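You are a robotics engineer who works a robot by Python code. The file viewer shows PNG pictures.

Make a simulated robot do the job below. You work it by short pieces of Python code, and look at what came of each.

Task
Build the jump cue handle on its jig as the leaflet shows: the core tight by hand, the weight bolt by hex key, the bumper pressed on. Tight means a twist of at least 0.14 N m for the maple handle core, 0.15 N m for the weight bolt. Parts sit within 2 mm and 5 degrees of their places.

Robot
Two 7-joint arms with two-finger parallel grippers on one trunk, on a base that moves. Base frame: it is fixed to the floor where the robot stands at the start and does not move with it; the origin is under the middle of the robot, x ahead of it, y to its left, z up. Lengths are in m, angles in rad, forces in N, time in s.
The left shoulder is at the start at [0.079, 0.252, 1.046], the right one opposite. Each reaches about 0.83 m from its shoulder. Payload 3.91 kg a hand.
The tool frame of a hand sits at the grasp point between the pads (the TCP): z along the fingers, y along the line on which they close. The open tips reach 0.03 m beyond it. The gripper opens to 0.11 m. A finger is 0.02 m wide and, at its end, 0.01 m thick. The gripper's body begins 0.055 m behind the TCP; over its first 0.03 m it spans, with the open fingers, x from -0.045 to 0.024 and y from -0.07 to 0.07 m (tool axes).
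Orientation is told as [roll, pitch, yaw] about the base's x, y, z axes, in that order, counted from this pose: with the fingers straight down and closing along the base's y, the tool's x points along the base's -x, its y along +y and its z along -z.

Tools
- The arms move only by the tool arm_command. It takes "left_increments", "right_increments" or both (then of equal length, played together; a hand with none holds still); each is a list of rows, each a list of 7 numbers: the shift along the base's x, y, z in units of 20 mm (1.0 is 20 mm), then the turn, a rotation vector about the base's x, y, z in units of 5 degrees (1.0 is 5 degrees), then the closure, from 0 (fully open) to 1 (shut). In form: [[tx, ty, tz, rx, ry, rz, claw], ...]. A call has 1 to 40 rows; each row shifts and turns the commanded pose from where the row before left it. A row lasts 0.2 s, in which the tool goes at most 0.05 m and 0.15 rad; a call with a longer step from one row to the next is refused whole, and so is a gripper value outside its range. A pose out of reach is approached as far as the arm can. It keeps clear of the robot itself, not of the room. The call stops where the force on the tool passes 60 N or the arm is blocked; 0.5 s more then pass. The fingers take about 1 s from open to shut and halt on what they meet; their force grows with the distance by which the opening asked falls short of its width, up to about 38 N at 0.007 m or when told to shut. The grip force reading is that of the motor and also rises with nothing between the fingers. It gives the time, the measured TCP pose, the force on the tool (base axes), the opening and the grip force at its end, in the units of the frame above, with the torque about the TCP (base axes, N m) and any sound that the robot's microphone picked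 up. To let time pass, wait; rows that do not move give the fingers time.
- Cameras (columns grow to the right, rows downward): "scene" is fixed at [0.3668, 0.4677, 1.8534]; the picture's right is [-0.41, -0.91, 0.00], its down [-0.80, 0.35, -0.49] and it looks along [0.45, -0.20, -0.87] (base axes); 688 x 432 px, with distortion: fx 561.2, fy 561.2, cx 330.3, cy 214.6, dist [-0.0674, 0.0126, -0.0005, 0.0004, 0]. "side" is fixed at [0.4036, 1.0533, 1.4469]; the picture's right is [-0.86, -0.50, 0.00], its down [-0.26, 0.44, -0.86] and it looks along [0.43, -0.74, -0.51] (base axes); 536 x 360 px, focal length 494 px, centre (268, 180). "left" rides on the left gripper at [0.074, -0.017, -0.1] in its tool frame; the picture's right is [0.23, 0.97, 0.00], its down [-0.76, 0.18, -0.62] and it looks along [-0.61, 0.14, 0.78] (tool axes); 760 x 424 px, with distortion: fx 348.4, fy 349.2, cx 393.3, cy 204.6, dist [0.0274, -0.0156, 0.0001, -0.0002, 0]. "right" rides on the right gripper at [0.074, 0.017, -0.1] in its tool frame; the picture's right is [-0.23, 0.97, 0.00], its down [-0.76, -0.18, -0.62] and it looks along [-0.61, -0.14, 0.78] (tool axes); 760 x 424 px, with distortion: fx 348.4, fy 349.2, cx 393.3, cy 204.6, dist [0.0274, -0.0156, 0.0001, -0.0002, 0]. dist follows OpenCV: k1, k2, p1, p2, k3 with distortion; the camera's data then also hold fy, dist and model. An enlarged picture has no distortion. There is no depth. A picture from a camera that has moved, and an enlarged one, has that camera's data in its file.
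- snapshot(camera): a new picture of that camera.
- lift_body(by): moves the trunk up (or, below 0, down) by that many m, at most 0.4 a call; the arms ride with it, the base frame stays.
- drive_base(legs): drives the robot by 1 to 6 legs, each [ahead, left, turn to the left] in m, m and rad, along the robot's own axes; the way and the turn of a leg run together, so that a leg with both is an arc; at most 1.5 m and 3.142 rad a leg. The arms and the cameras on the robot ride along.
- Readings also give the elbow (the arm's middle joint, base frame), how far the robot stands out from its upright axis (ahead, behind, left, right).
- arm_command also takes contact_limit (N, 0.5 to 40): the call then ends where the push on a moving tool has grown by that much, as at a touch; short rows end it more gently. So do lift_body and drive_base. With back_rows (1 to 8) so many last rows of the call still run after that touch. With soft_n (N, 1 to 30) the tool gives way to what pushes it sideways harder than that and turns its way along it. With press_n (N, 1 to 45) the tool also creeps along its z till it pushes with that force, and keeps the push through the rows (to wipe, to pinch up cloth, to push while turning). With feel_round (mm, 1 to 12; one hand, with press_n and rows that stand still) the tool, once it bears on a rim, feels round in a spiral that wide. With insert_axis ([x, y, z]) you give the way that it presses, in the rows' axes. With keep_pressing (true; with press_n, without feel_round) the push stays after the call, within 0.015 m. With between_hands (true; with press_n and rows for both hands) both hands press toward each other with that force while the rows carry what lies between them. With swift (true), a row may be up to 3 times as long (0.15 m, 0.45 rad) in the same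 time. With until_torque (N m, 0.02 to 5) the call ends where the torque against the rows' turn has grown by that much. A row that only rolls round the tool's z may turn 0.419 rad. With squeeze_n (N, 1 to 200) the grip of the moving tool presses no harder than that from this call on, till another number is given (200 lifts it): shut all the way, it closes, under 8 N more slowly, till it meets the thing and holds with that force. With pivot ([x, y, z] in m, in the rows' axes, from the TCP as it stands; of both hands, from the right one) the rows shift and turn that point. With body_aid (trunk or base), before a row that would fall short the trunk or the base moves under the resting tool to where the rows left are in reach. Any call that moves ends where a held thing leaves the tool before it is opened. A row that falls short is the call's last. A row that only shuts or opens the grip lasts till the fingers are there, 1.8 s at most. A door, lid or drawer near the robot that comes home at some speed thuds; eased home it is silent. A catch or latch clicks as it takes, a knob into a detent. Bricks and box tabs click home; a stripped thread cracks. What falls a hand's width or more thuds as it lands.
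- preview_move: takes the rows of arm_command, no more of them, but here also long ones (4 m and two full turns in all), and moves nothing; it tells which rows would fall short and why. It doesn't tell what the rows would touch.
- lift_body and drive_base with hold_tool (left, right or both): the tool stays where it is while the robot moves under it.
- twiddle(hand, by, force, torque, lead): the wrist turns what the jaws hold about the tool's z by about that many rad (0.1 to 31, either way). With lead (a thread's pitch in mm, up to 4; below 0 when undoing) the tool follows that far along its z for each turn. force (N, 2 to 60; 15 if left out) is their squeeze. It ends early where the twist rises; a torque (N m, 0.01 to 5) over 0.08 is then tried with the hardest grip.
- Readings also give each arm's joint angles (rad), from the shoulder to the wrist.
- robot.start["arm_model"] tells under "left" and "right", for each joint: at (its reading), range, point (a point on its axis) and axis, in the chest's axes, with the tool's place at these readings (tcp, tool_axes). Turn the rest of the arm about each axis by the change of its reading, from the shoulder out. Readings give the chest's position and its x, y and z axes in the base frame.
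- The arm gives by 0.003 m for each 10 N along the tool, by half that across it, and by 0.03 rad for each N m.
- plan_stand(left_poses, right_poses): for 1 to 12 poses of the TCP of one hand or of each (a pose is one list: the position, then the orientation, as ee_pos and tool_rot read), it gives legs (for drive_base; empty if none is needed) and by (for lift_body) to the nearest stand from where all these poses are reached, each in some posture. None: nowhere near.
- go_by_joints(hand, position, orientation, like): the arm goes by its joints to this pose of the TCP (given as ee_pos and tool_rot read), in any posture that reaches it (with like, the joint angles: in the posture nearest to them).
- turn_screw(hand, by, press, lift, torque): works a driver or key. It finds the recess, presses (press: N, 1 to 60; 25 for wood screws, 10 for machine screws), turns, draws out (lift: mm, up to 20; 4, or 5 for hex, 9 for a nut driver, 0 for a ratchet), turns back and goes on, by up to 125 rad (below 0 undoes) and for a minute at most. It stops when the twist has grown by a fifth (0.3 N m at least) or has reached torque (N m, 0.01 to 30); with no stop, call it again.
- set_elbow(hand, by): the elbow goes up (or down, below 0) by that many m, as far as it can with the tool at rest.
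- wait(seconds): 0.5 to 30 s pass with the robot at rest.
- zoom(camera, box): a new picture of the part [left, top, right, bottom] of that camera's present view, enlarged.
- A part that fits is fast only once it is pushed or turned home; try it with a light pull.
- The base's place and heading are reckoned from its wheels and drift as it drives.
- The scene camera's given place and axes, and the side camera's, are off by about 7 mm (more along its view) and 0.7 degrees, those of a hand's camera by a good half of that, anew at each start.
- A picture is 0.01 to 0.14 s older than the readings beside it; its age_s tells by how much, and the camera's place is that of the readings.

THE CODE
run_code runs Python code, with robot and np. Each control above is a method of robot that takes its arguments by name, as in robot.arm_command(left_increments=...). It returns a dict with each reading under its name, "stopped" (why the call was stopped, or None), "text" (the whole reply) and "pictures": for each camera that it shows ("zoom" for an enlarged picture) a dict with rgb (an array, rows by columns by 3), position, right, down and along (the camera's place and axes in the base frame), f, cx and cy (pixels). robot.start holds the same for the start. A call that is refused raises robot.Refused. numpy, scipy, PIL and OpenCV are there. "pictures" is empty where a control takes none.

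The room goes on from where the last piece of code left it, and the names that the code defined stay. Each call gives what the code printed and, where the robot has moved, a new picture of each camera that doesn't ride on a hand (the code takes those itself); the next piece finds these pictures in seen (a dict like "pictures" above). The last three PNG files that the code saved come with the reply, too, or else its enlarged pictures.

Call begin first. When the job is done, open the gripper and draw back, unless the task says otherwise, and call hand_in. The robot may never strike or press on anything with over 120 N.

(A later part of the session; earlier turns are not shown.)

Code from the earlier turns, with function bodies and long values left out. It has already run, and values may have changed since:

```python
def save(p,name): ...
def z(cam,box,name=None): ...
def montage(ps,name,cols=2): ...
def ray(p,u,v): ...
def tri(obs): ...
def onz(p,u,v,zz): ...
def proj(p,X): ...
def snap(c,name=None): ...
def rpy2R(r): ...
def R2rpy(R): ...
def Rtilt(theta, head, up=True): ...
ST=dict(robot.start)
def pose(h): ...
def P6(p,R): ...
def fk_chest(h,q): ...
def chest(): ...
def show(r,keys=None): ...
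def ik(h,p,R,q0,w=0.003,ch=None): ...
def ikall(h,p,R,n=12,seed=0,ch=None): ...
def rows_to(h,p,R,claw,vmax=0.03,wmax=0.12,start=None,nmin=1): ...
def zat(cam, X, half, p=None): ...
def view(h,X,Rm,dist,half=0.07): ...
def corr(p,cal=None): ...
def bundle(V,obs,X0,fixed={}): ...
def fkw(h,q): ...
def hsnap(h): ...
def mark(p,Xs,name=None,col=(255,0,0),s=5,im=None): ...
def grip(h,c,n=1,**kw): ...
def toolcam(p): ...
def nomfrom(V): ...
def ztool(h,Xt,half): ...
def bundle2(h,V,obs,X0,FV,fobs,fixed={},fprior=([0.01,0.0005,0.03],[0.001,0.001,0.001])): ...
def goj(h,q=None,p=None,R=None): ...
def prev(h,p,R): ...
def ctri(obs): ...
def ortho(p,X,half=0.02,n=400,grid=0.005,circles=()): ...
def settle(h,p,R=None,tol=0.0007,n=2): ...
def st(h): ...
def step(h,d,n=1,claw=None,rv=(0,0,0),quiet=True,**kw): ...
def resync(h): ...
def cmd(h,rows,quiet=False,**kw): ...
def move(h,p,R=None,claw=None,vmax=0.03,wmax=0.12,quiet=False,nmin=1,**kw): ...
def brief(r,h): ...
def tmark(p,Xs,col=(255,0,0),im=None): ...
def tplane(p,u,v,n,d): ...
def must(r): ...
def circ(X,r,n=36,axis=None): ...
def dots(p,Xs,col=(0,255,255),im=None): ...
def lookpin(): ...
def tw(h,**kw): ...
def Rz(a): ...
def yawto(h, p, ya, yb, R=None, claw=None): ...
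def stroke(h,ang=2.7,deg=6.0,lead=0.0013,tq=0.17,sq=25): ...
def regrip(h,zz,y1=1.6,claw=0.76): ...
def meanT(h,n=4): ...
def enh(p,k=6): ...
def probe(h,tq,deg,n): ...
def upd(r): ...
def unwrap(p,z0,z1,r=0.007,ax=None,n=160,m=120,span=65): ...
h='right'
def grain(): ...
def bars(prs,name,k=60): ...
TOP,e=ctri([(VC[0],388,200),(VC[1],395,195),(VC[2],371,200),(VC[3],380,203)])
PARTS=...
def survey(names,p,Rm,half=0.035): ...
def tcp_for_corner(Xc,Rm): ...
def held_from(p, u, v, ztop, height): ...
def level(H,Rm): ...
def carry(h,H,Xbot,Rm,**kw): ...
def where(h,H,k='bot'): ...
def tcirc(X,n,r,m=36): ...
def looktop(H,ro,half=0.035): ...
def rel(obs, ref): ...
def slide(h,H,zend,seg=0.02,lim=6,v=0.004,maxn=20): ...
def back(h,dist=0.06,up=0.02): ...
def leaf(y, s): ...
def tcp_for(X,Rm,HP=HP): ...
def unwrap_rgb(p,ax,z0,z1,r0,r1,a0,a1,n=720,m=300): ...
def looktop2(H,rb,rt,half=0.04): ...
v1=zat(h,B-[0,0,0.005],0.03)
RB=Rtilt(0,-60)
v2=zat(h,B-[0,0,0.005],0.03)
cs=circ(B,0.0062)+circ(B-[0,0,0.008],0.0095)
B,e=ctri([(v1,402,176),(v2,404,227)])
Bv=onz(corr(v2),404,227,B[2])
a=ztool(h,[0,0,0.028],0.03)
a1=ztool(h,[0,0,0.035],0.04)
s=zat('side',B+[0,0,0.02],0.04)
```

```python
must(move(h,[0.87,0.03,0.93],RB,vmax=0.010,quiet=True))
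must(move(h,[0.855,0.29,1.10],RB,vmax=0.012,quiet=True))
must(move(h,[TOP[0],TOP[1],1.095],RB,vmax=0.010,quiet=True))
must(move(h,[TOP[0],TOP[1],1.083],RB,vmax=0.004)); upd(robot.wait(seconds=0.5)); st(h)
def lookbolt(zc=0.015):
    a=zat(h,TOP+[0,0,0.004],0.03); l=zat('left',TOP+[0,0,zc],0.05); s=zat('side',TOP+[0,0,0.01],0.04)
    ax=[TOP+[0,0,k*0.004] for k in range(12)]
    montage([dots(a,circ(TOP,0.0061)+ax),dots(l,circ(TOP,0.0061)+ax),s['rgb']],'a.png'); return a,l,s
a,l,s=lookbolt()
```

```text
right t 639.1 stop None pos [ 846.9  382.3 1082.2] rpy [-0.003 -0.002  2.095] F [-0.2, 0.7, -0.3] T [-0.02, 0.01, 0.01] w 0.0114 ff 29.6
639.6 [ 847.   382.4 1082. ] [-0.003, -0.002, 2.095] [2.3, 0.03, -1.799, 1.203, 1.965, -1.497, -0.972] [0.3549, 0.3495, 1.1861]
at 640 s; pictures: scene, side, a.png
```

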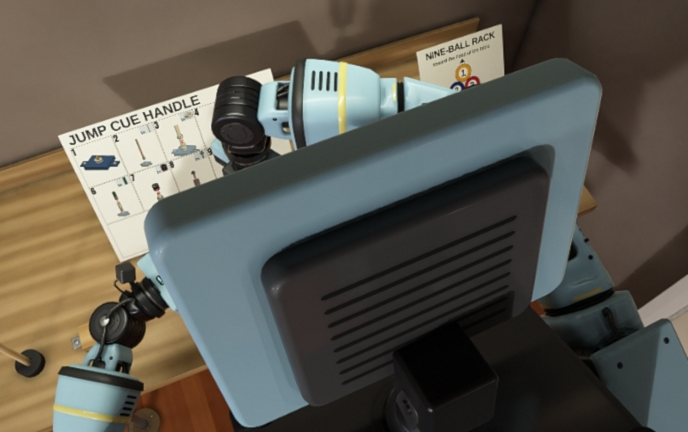

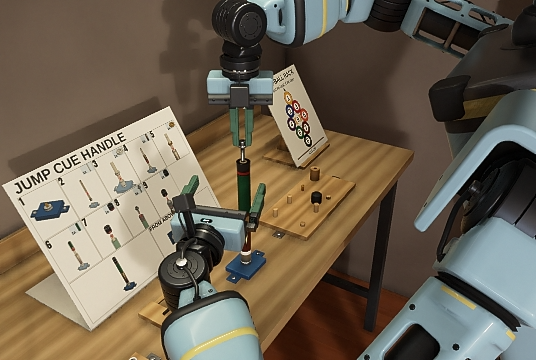

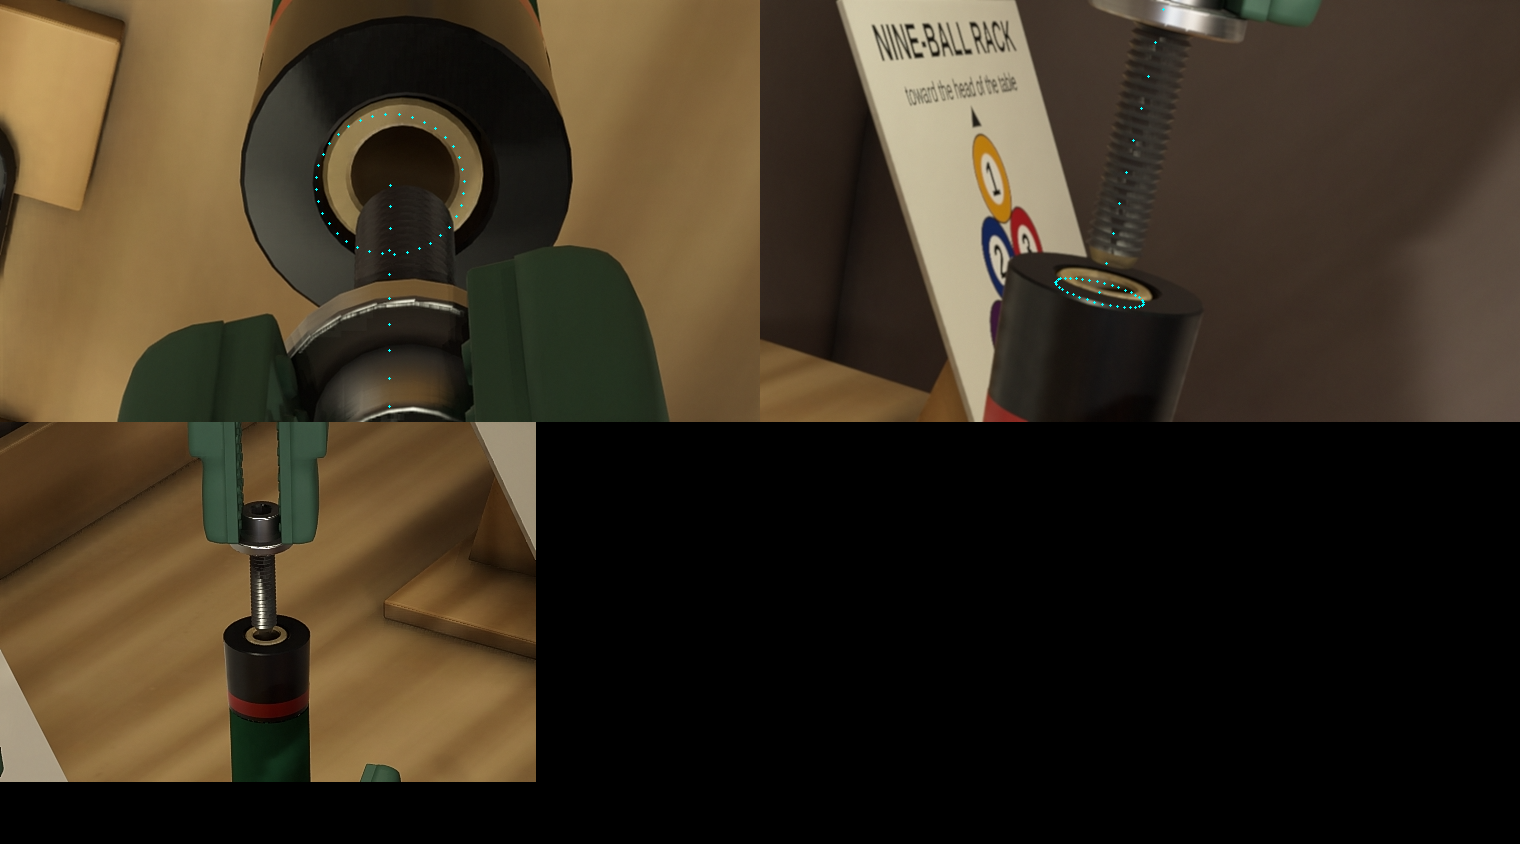

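```python
d,e=rel([(a,(404,172),(406,231),0.0),(l,(345,284),(356,247),0.0)],TOP); print(d*1000,e)
assert np.linalg.norm(d[:2])<0.004
step(h,[-d[0],-d[1],-0.0015],2); st(h)
a,l,s=lookbolt()
```

```text
[-0.9224  2.4098  5.6066] [ 0.03  0.   -0.02 -0.  ]
640.4 [ 848.4  379.3 1079.7] [-0.001, 0.0, 2.095] [2.299, 0.038, -1.801, 1.215, 1.962, -1.494, -0.97] [0.355, 0.3495, 1.1861]
at 640 s; pictures: scene, side, a.png
```

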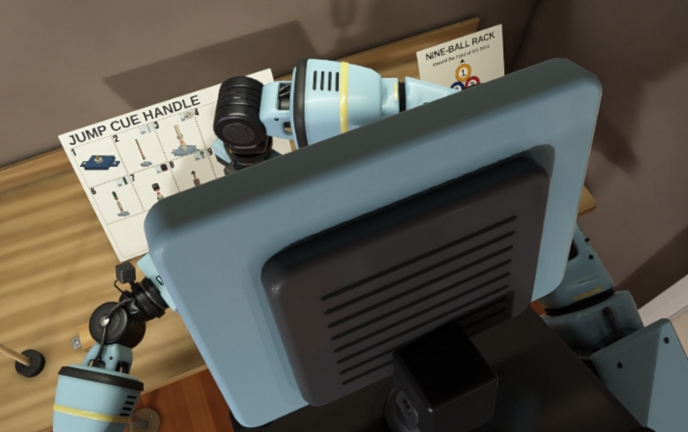

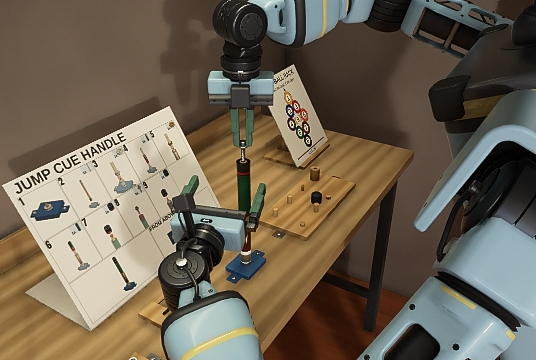

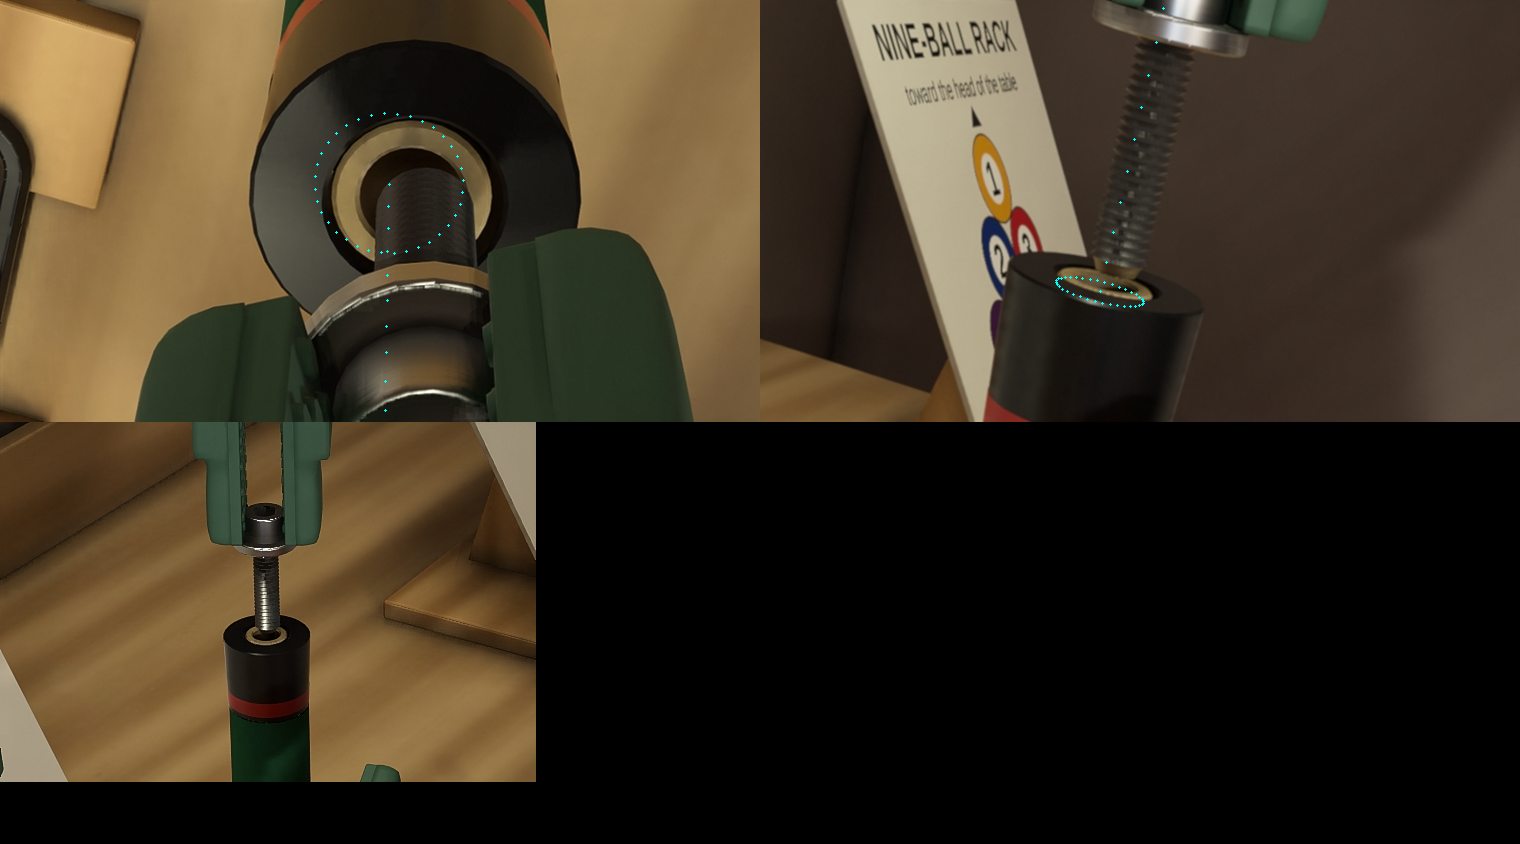

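```python
d,e=rel([(a,(412,193),(423,212),0.0),(l,(345,284),(359,261),0.0)],TOP); print(d*1000,e)
step(h,[-d[0]*0.9,-d[1]*0.9,-0.001],2); st(h)
r=step(h,[0,0,-0.034],30,quiet=False,contact_limit=3); upd(robot.wait(seconds=0.5)); brief(ST,h)
a,l,s=lookbolt(0.008)
```

```text
[-1.0061 -0.2238  3.4136] [ 0.15  0.01 -0.15 -0.03]
641.0 [ 850.4  378.5 1080. ] [-0.003, -0.002, 2.095] [2.295, 0.035, -1.801, 1.204, 1.96, -1.496, -0.976] [0.355, 0.3495, 1.1861]
right t 646.8 stop stopped in row 27 (right hand): the force on the tool changed by as much as was asked; the commanded pose now lies on the row's line, as far along as the tool got pos [ 849.8  378.3 1054.4] rpy [-0.003 -0.002  2.095] F [0.1, 0.1, 0.5] T [-0.01, 0.02, -0.01] w 0.0114 ff 30.0
   >> stopped in row 27 (right hand): the force on the tool changed by as much as was asked; the commanded pose now lies on the row's line, as far along as the tool got
right t 647.3 stop None pos [ 849.8  378.4 1054.4] rpy [-0.001 -0.002  2.095] F [0.1, 0.35, 0.0] T [0.02, 0.0, 0.01] w 0.0114 ff 29.8
at 647 s; pictures: scene, side, a.png
```

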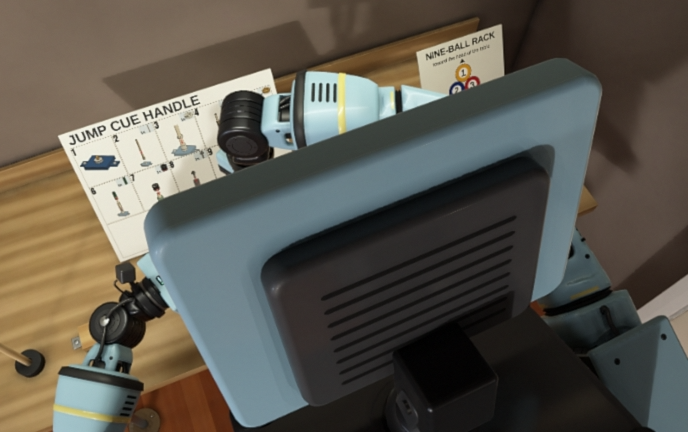

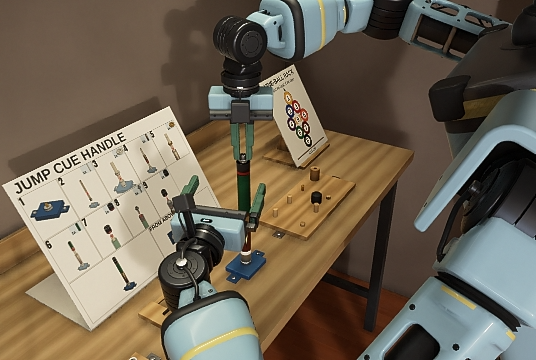

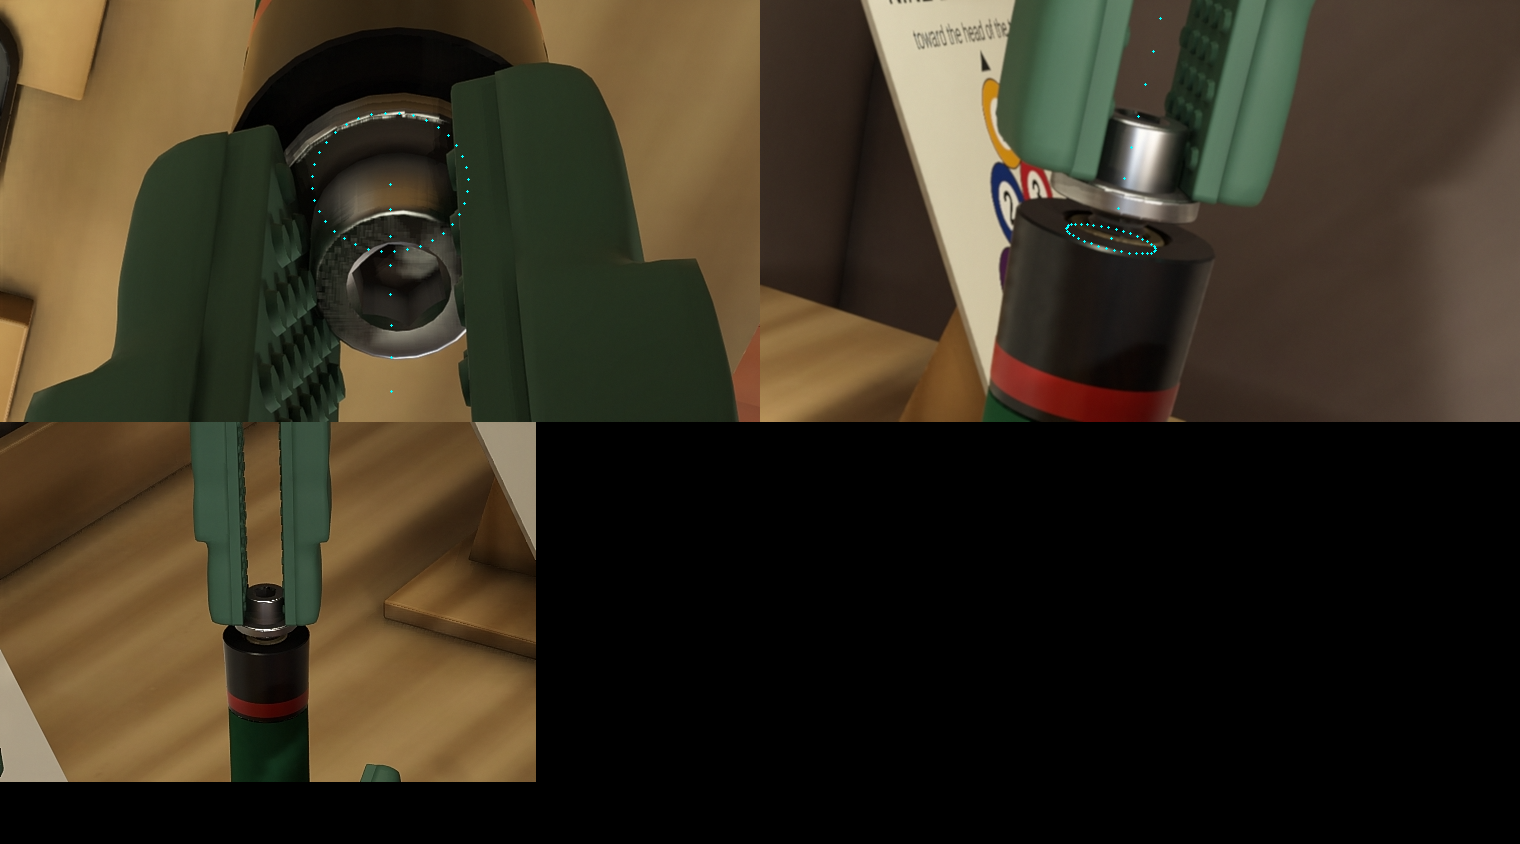

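```python
grip(h,0.76,1)
must(step(h,[0,0,0.04],5)); upd(robot.wait(seconds=0.5))
BT=TOP+[0,0,0.0165]
vb1=zat(h,BT,0.025); vb2=zat('left',BT,0.03)
must(move(h,[0.84,0.22,1.12],RB,quiet=True))
must(move(h,[0.84,0.15,1.10],Rtilt(0,-120),quiet=True))
KEY=np.array([0.895,0.54,0.783])
must(move('left',[0.81,0.54,1.0],Rtilt(80,-72),quiet=True))
must(move('left',[0.84,0.57,0.90],Rtilt(45,-60),quiet=True)); upd(robot.wait(seconds=0.5)); st('left')
k1=zat('left',KEY,0.09)
montage([mark(vb1,[BT]),mark(vb2,[BT]),mark(k1,[KEY])],'a.png')
```

```text
right t 647.9 stop None pos [ 850.3  378.1 1053. ] rpy [-0.001 -0.002  2.095] F [-0.1, 0.21, -0.06] T [-0.01, -0.02, -0.02] w 0.0265 ff 0.0
657.0 [840.5 567.6 900.6] [-0.005, 0.788, 2.094] [1.335, 1.044, -1.211, 1.845, -1.613, 0.726, -0.433] [0.3545, 0.3471, 1.187]
at 657 s; pictures: scene, side, a.png
```

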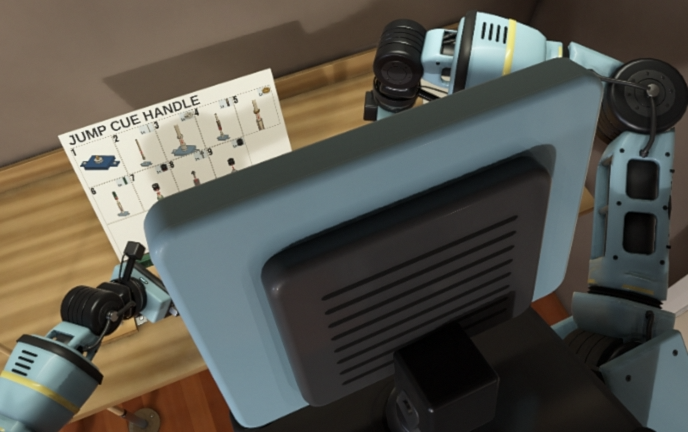

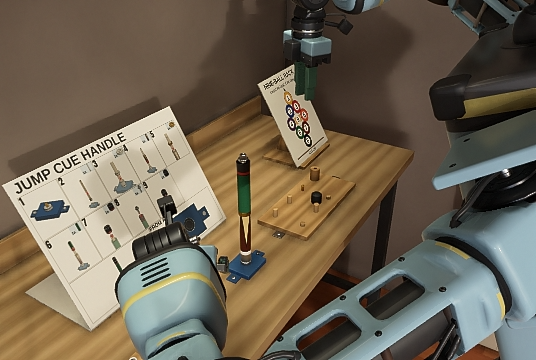

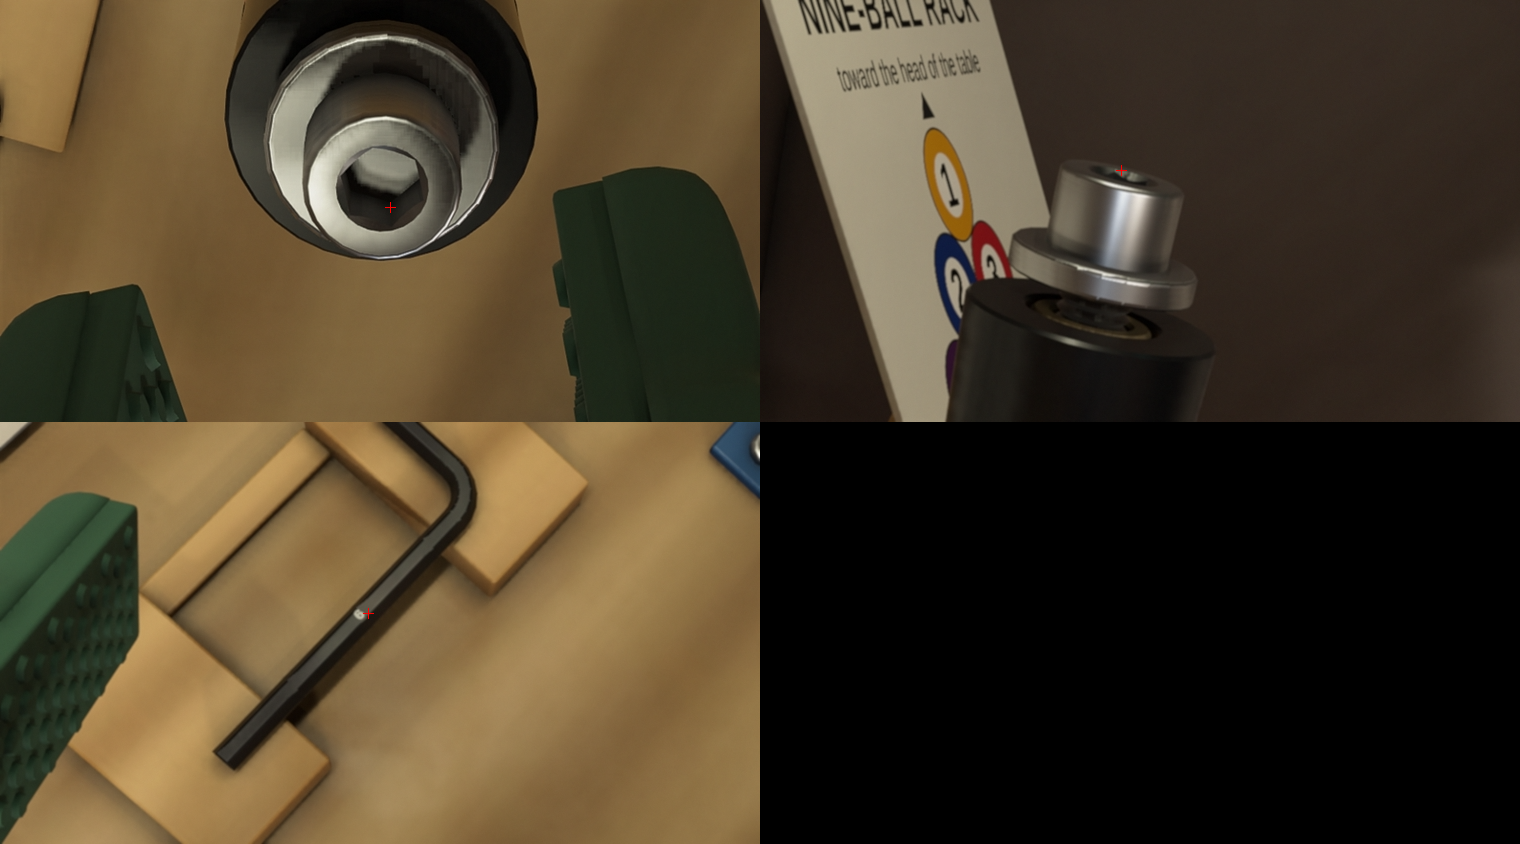

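```python
L='left'
RK=Rtilt(0,-90)
must(move(L,[0.885,0.555,0.88],Rtilt(15,-80),quiet=True))
must(move(L,[0.895,0.553,0.87],RK,quiet=True)); upd(robot.wait(seconds=0.5)); st(L)
k2=zat(L,KEY,0.11)
montage([k1,k2],'a.png')
print(ctri([(k1,359,192),(k2,380,211)]))
montage([ortho(k1,[0.9,0.54,0.783],0.07,700),ortho(k2,[0.9,0.54,0.783],0.07,700)],'b.png')
```

```text
660.3 [896.1 553.3 869.8] [0.003, 0.002, 1.565] [1.681, 0.55, -1.482, 1.34, -1.785, 1.461, -0.785] [0.3544, 0.3471, 1.187]
(array([0.892 , 0.5459, 0.803 ]), [0.23, 0.23])
at 660 s; pictures: scene, side, a.png, b.png
```

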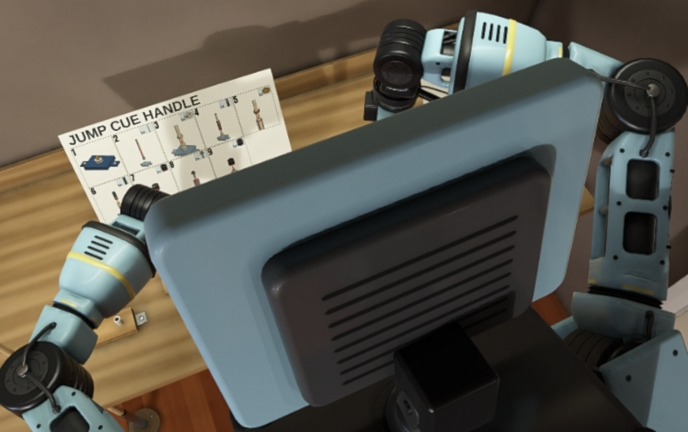

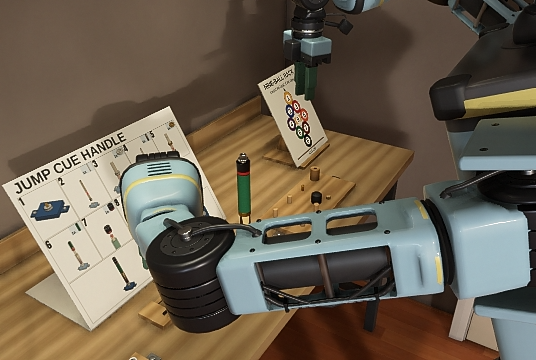

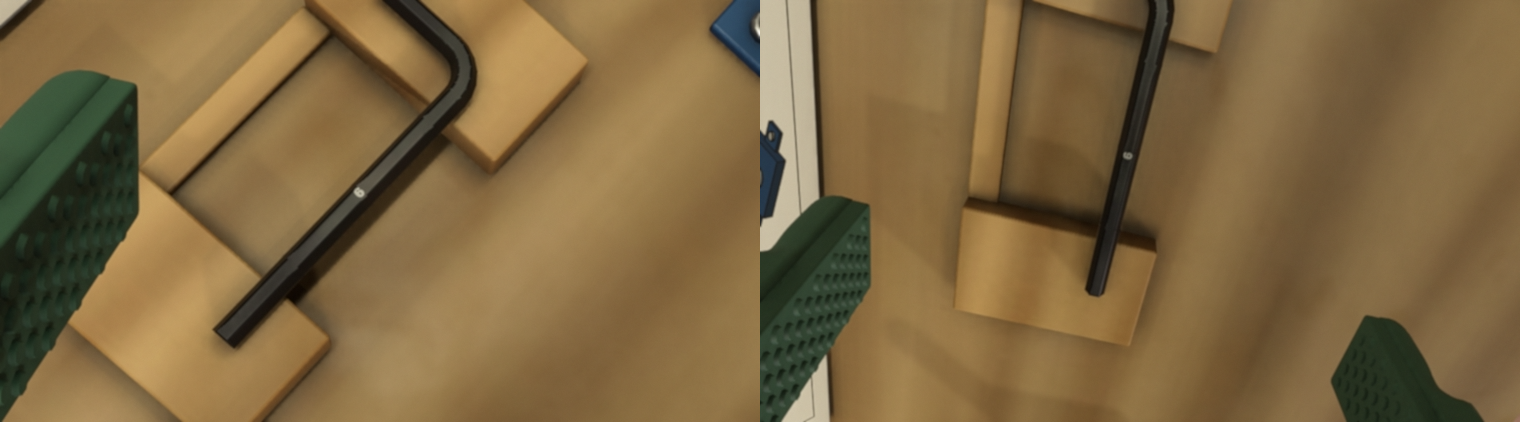

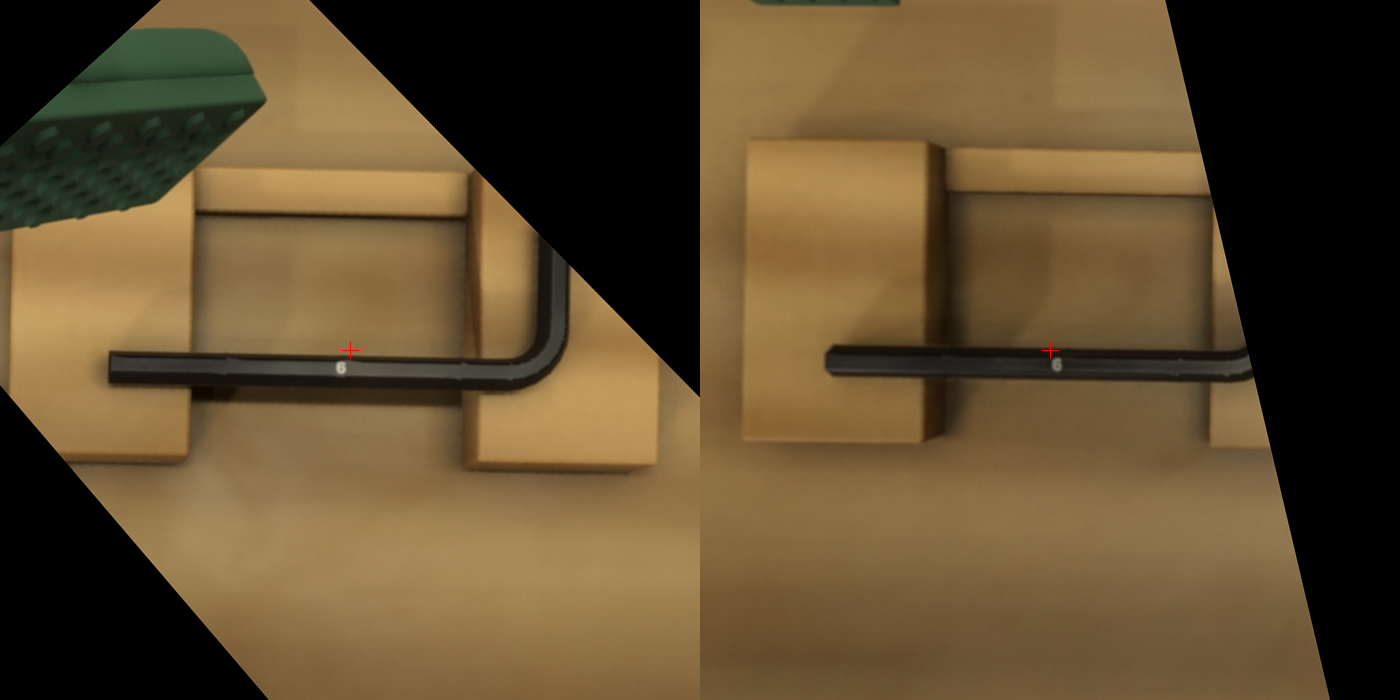

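```python
K6,e=ctri([(k1,359,192),(k2,368,156)]); print(K6,e)
print('end',ctri([(k1,225,337),(k2,336,295)]))
print('blockL inner front top',ctri([(k1,329,338),(k2,396,251)]))
print('blockR inner front top',ctri([(k1,495,166),(k2,457,51)]))
zk=K6[2]-0.003
im=ortho(k1,[0.9,0.54,zk],0.07,700)
for uv in [(225,337),(359,192),(440,112),(400,0),(465,70)]: print(uv,onz(corr(k1),*uv,K6[2]))
montage([im,ortho(k2,[0.9,0.54,zk],0.07,700)],'b.png')
```

```text
[0.8969 0.5405 0.7783] [0.52, 0.52]
end (array([0.897 , 0.5874, 0.7785]), [0.44, 0.44])
blockL inner front top (array([0.8802, 0.5712, 0.7702]), [0.52, 0.52])
blockR inner front top (array([0.8784, 0.5099, 0.7682]), [0.42, 0.42])
(225, 337) [0.8975 0.5876 0.7783]
(359, 192) [0.8974 0.5407 0.7783]
(440, 112) [0.8961 0.5123 0.7783]
(400, 0) [0.9216 0.4974 0.7783]
(465, 70) [0.8985 0.4999 0.7783]
at 660 s; pictures: b.png
```

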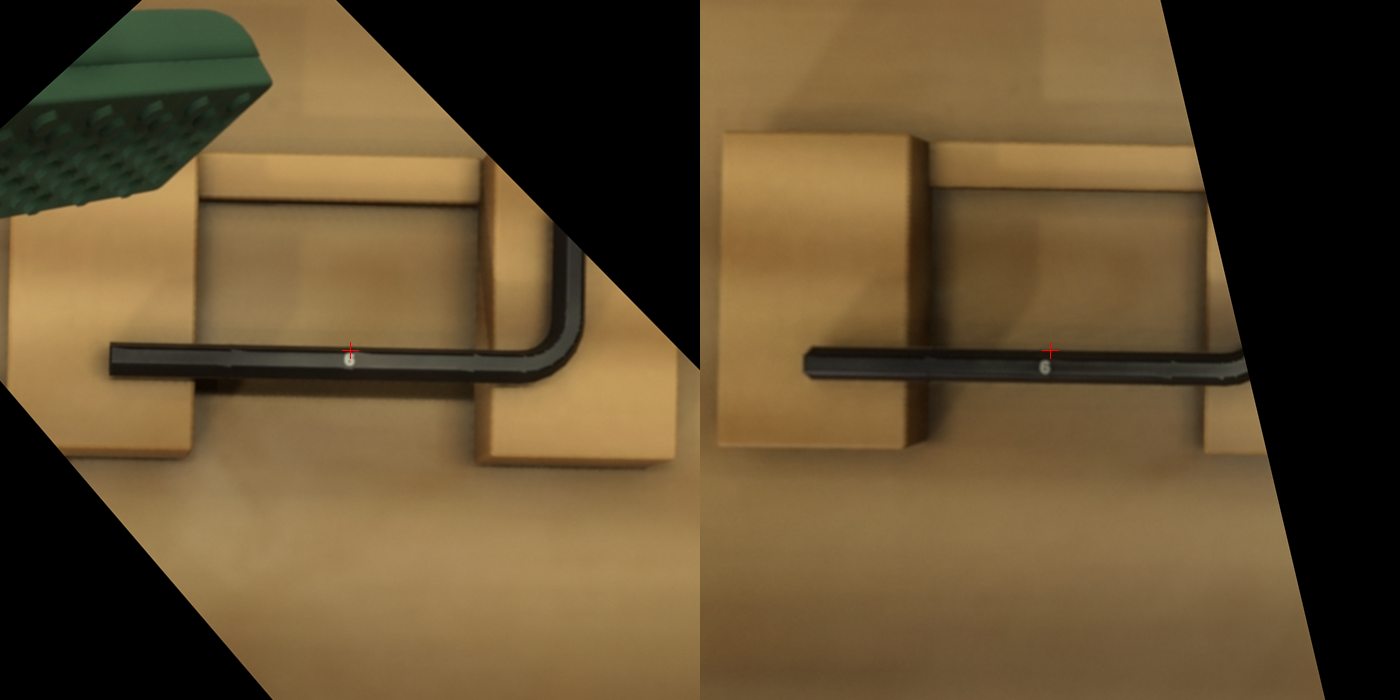

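```python
RK=Rtilt(0,-90.9); KG=np.array([0.8971,0.5565,0.7968])
must(move(L,KG+[0,0,0.03],RK,claw=0.8,quiet=True,vmax=0.012))
must(move(L,KG,RK,vmax=0.004,contact_limit=4)); upd(robot.wait(seconds=0.5)); st(L)
a0=ztool(L,[0,0,0.022],0.06)
montage([tmark(a0,[[x,0,0.0222] for x in(-0.03,-0.01,0,0.01,0.03)])],'a.png',1)
```

```text
left t 663.4 stop None pos [897.3 556.3 795.8] rpy [ 0.001 -0.003  1.556] F [-0.6, -0.4, -0.3] T [0.02, 0.0, 0.03] w 0.0223 ff 0.1
663.9 [897.2 556.2 795.9] [0.001, -0.001, 1.556] [1.58, 0.496, -1.517, 1.208, -1.843, 1.337, -0.852] [0.3545, 0.3471, 1.1871]
at 664 s; pictures: scene, side, a.png
```

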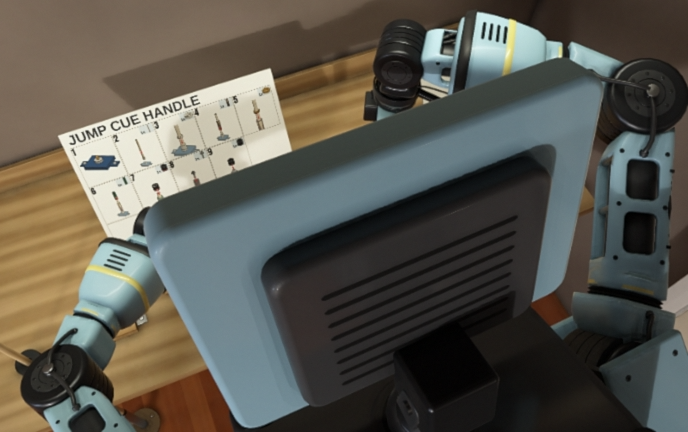

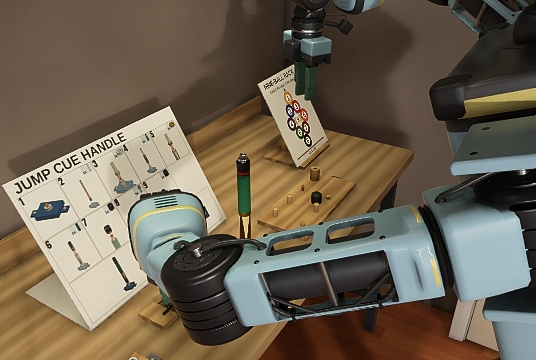

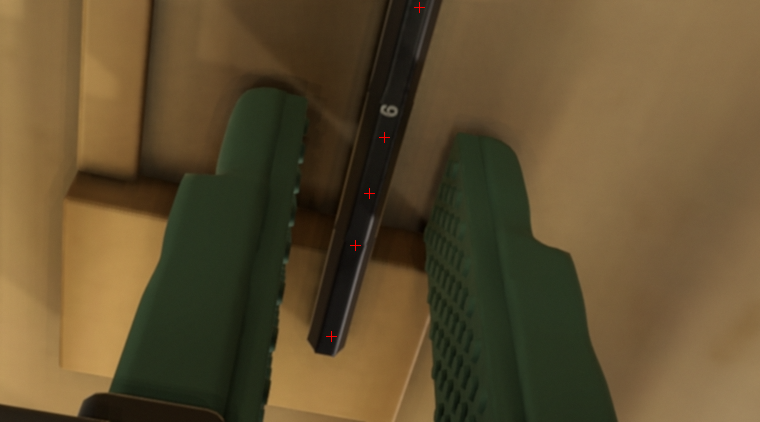

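```python
step(L,[0.0005,0,0],1,claw=0.88)
grip(L,1.0,2,squeeze_n=25)
KGRIP=pose(L)
a=ztool(L,[0.02,0,0.022],0.09)
must(step(L,[0,0,0.025],6,quiet=False)); upd(robot.wait(seconds=0.5))
a1=ztool(L,[0.02,0,0.022],0.09)
montage([a,a1],'a.png')
```

```text
left t 665.6 stop None pos [896.8 556.8 798.1] rpy [ 0.001 -0.001  1.556] F [0.17, 0.27, -0.24] T [0.01, 0.0, 0.0] w 0.0058 ff 23.0
left t 667.2 stop None pos [897.3 555.8 822.2] rpy [ 0.001 -0.001  1.556] F [-0.3, 1.2, -0.5] T [0.03, 0.02, 0.01] w 0.0058 ff 23.2
at 668 s; pictures: scene, side, a.png
```

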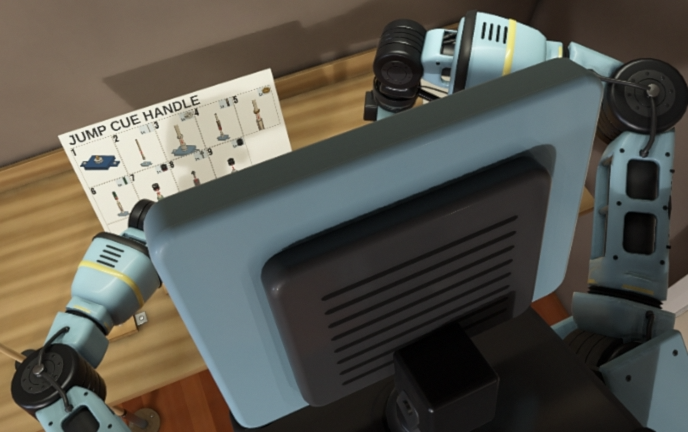

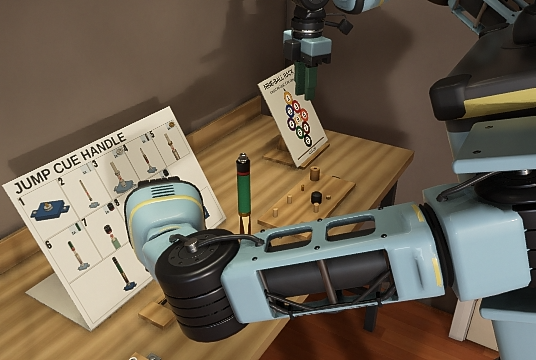

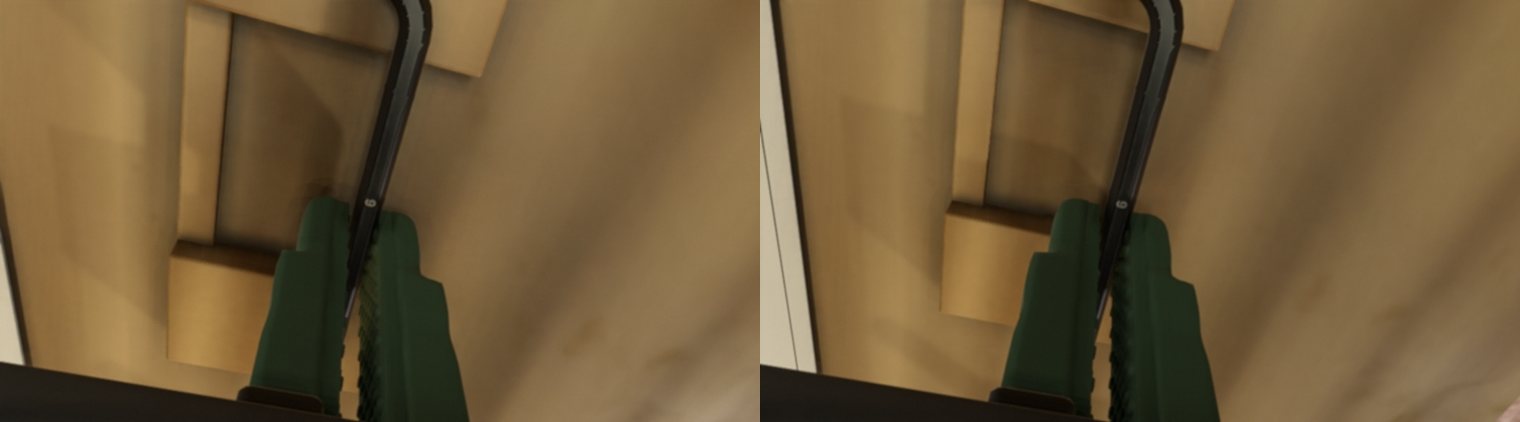

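```python
HO=np.array([0.80,0.50,0.94])   # where the key passes the left pads
KT=np.array([0,0,0.0232])
must(move(L,[0.87,0.56,0.90],Rtilt(15,-88),quiet=True,vmax=0.012))
RH=Rtilt(90,-85)
print(prev(L,HO-RH@KT,RH))
must(move(L,HO-RH@KT,RH,vmax=0.012,wmax=0.08)); st(L)
RG=Rtilt(0,5,False)
print(prev(h,HO+[0,0,0.15],RG))
must(move(h,[0.80,0.30,1.14],RG,quiet=True,claw=0.6))
must(move(h,HO+[0,0,0.16],RG,vmax=0.02)); upd(robot.wait(seconds=0.5)); st(h)
a=zat(h,HO+[0.005,0,0.03],0.07); l=zat(L,HO+[0.0,0,0.03],0.08); s=zat('side',HO+[0,0,0.03],0.09)
montage([a,l,s],'a.png')
```

```text
every row is in reach
left t 673.4 stop None pos [799.2 521.5 939.5] rpy [ 1.845  1.567 -2.775] F [0.4, -0.6, -0.2] T [-0.05, -0.01, 0.0] w 0.0058 ff 23.6
673.4 [799.2 521.5 939.5] [1.845, 1.567, -2.775] [0.883, 0.85, -0.749, 1.618, -0.574, 0.976, -1.662] [0.3542, 0.3491, 1.1852]
right hand would fall short: row 8 (row 8: the arm would meet the robot's body; short by 0.011 m and 0.035 rad; no clear posture reaches the last pose from here; it does with the base 0.1 m ahead and 0.0 to the left; it does with the tool turned by [0.262, 0.017, 0.0] rad about the base axes; with body_aid the robot looks for a place from which the rows are in reach)
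right t 678.7 stop None pos [ 800.2  482.1 1101. ] rpy [0.001 0.004 0.089] F [-0.2, 0.7, 0.0] T [-0.04, 0.01, 0.01] w 0.0436 ff 0.2
   >> right hand out of reach, approached as far as the arm can: row 11 (row 11: the arm would meet the robot's body; short by 0.017 m and 0.0 rad)
Traceback (most recent call last):
  File "code89", line 11, in <module>
    must(move(h,HO+[0,0,0.16],RG,vmax=0.02)); upd(robot.wait(seconds=0.5)); st(h)
    ~~~~^^^^^^^^^^^^^^^^^^^^^^^^^^^^^^^^^^^^
  File "code30", line 3, in must
    if r['stopped'] or 'out of reach' in r['text']: raise RuntimeError('stopped: %s'%r['stopped'])
                                                    ^^^^^^^^^^^^^^^^^^^^^^^^^^^^^^^^^^^^^^^^^^^^^^
RuntimeError: stopped: None
at 679 s; pictures: scene, side
```

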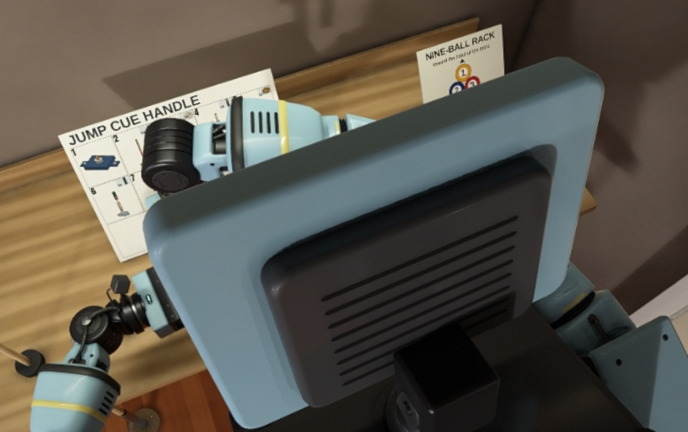

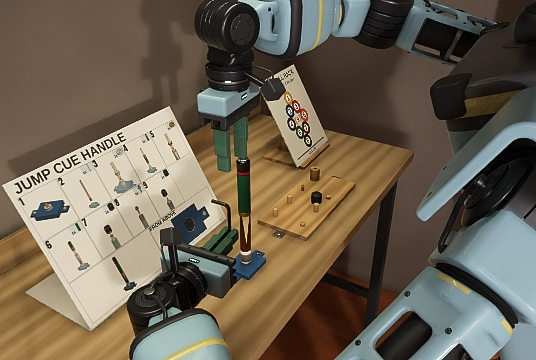

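```python
HO=np.array([0.81,0.455,0.97])
must(move(h,HO+[0,0,0.16],RG,vmax=0.015,quiet=True))
must(move(L,HO-RH@KT,RH,vmax=0.01,quiet=True)); upd(robot.wait(seconds=0.5)); st(L); st(h)
print(prev(h,HO+[0,0,0.05],RG))
a=zat(h,HO+[0.005,0,0.03],0.07); l=zat(L,HO+[0.0,0,0.03],0.08); s=zat('side',HO+[0,0,0.03],0.09)
montage([a,l,s],'a.png')
```

```text
682.0 [808.5 478.4 969. ] [1.569, 1.568, -3.051] [0.976, 0.803, -0.819, 1.672, -0.621, 0.864, -1.564] [0.3537, 0.3477, 1.1883]
682.0 [ 810.8  457.  1131.5] [-0.001, -0.006, 0.089] [2.29, -0.161, -1.606, 1.052, 1.894, -1.655, 1.134] [0.3537, 0.3477, 1.1883]
every row is in reach
at 682 s; pictures: scene, side, a.png
```

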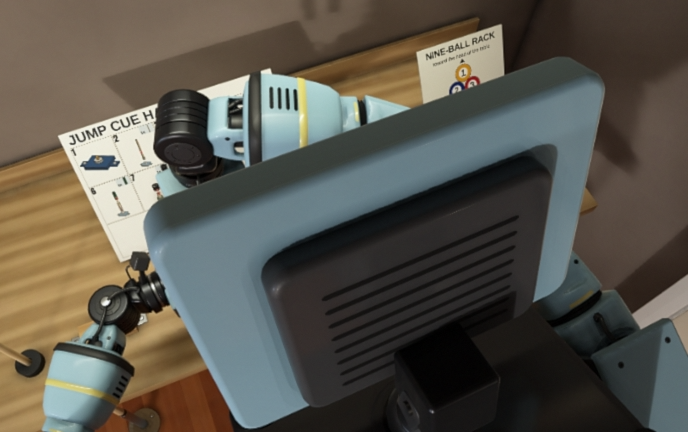

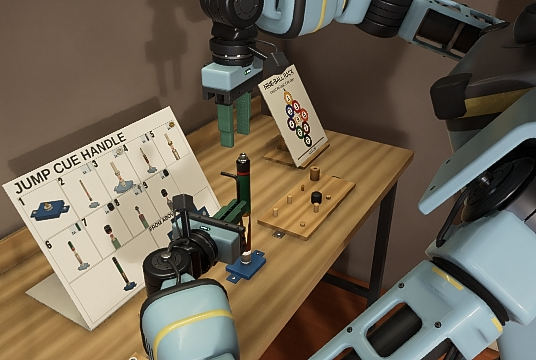

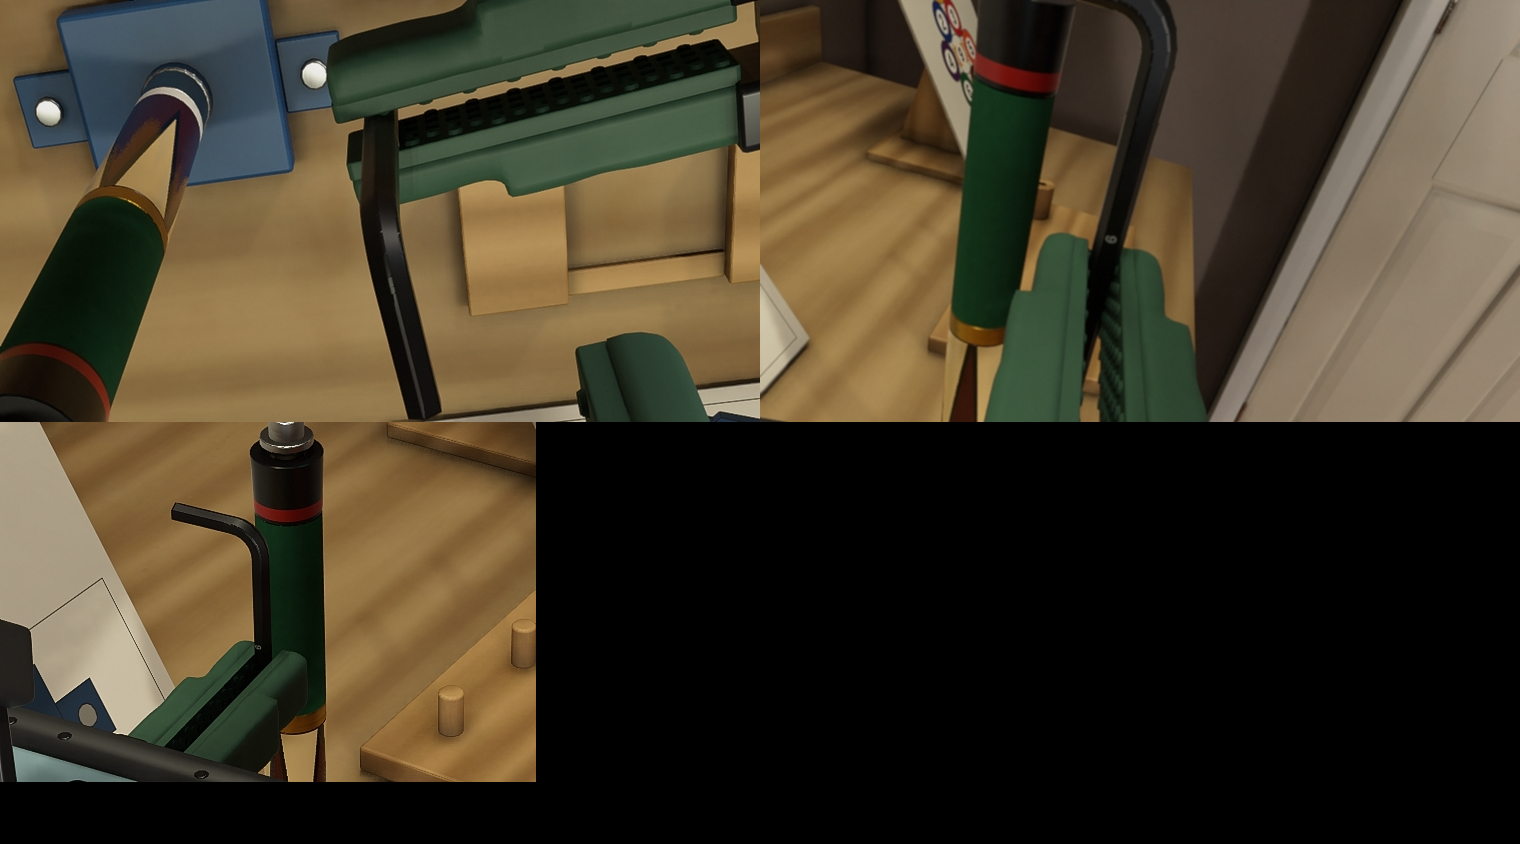

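```python
def keymodel(tip,up,side):
    pts=[tip+up*s for s in np.arange(0,0.083,0.004)]
    c=tip+up*0.0823+side*0.009
    pts+=[c-side*0.009*np.cos(t)+up*0.009*np.sin(t) for t in np.linspace(0,np.pi/2,5)]
    pts+=[c+up*0.009+side*s for s in np.arange(0.004,0.026,0.004)]
    return pts
pg,Rg=KGRIP
tipL=Rg.T@(np.array([0.8975,0.5878,0.7745])-pg); tipL[1]=0; upL=np.array([1.,0,0]); sideL=np.array([0,-1.,0]); print(tipL,Rg.T@[1,0,0])
def keyL():
    pp,R=pose(L); return pp+R@tipL,R@upL,R@sideL
km=keymodel(*keyL()); print(keyL())
montage([dots(a,km),dots(l,km)],'a.png')
```

```text
[-0.031   0.      0.0236] [-0.0148 -0.9999 -0.001 ]
(array([0.8106, 0.4549, 0.938 ]), array([0.0028, 0.0003, 1.    ]), array([ 0.9957,  0.0923, -0.0028]))
at 682 s; pictures: a.png
```

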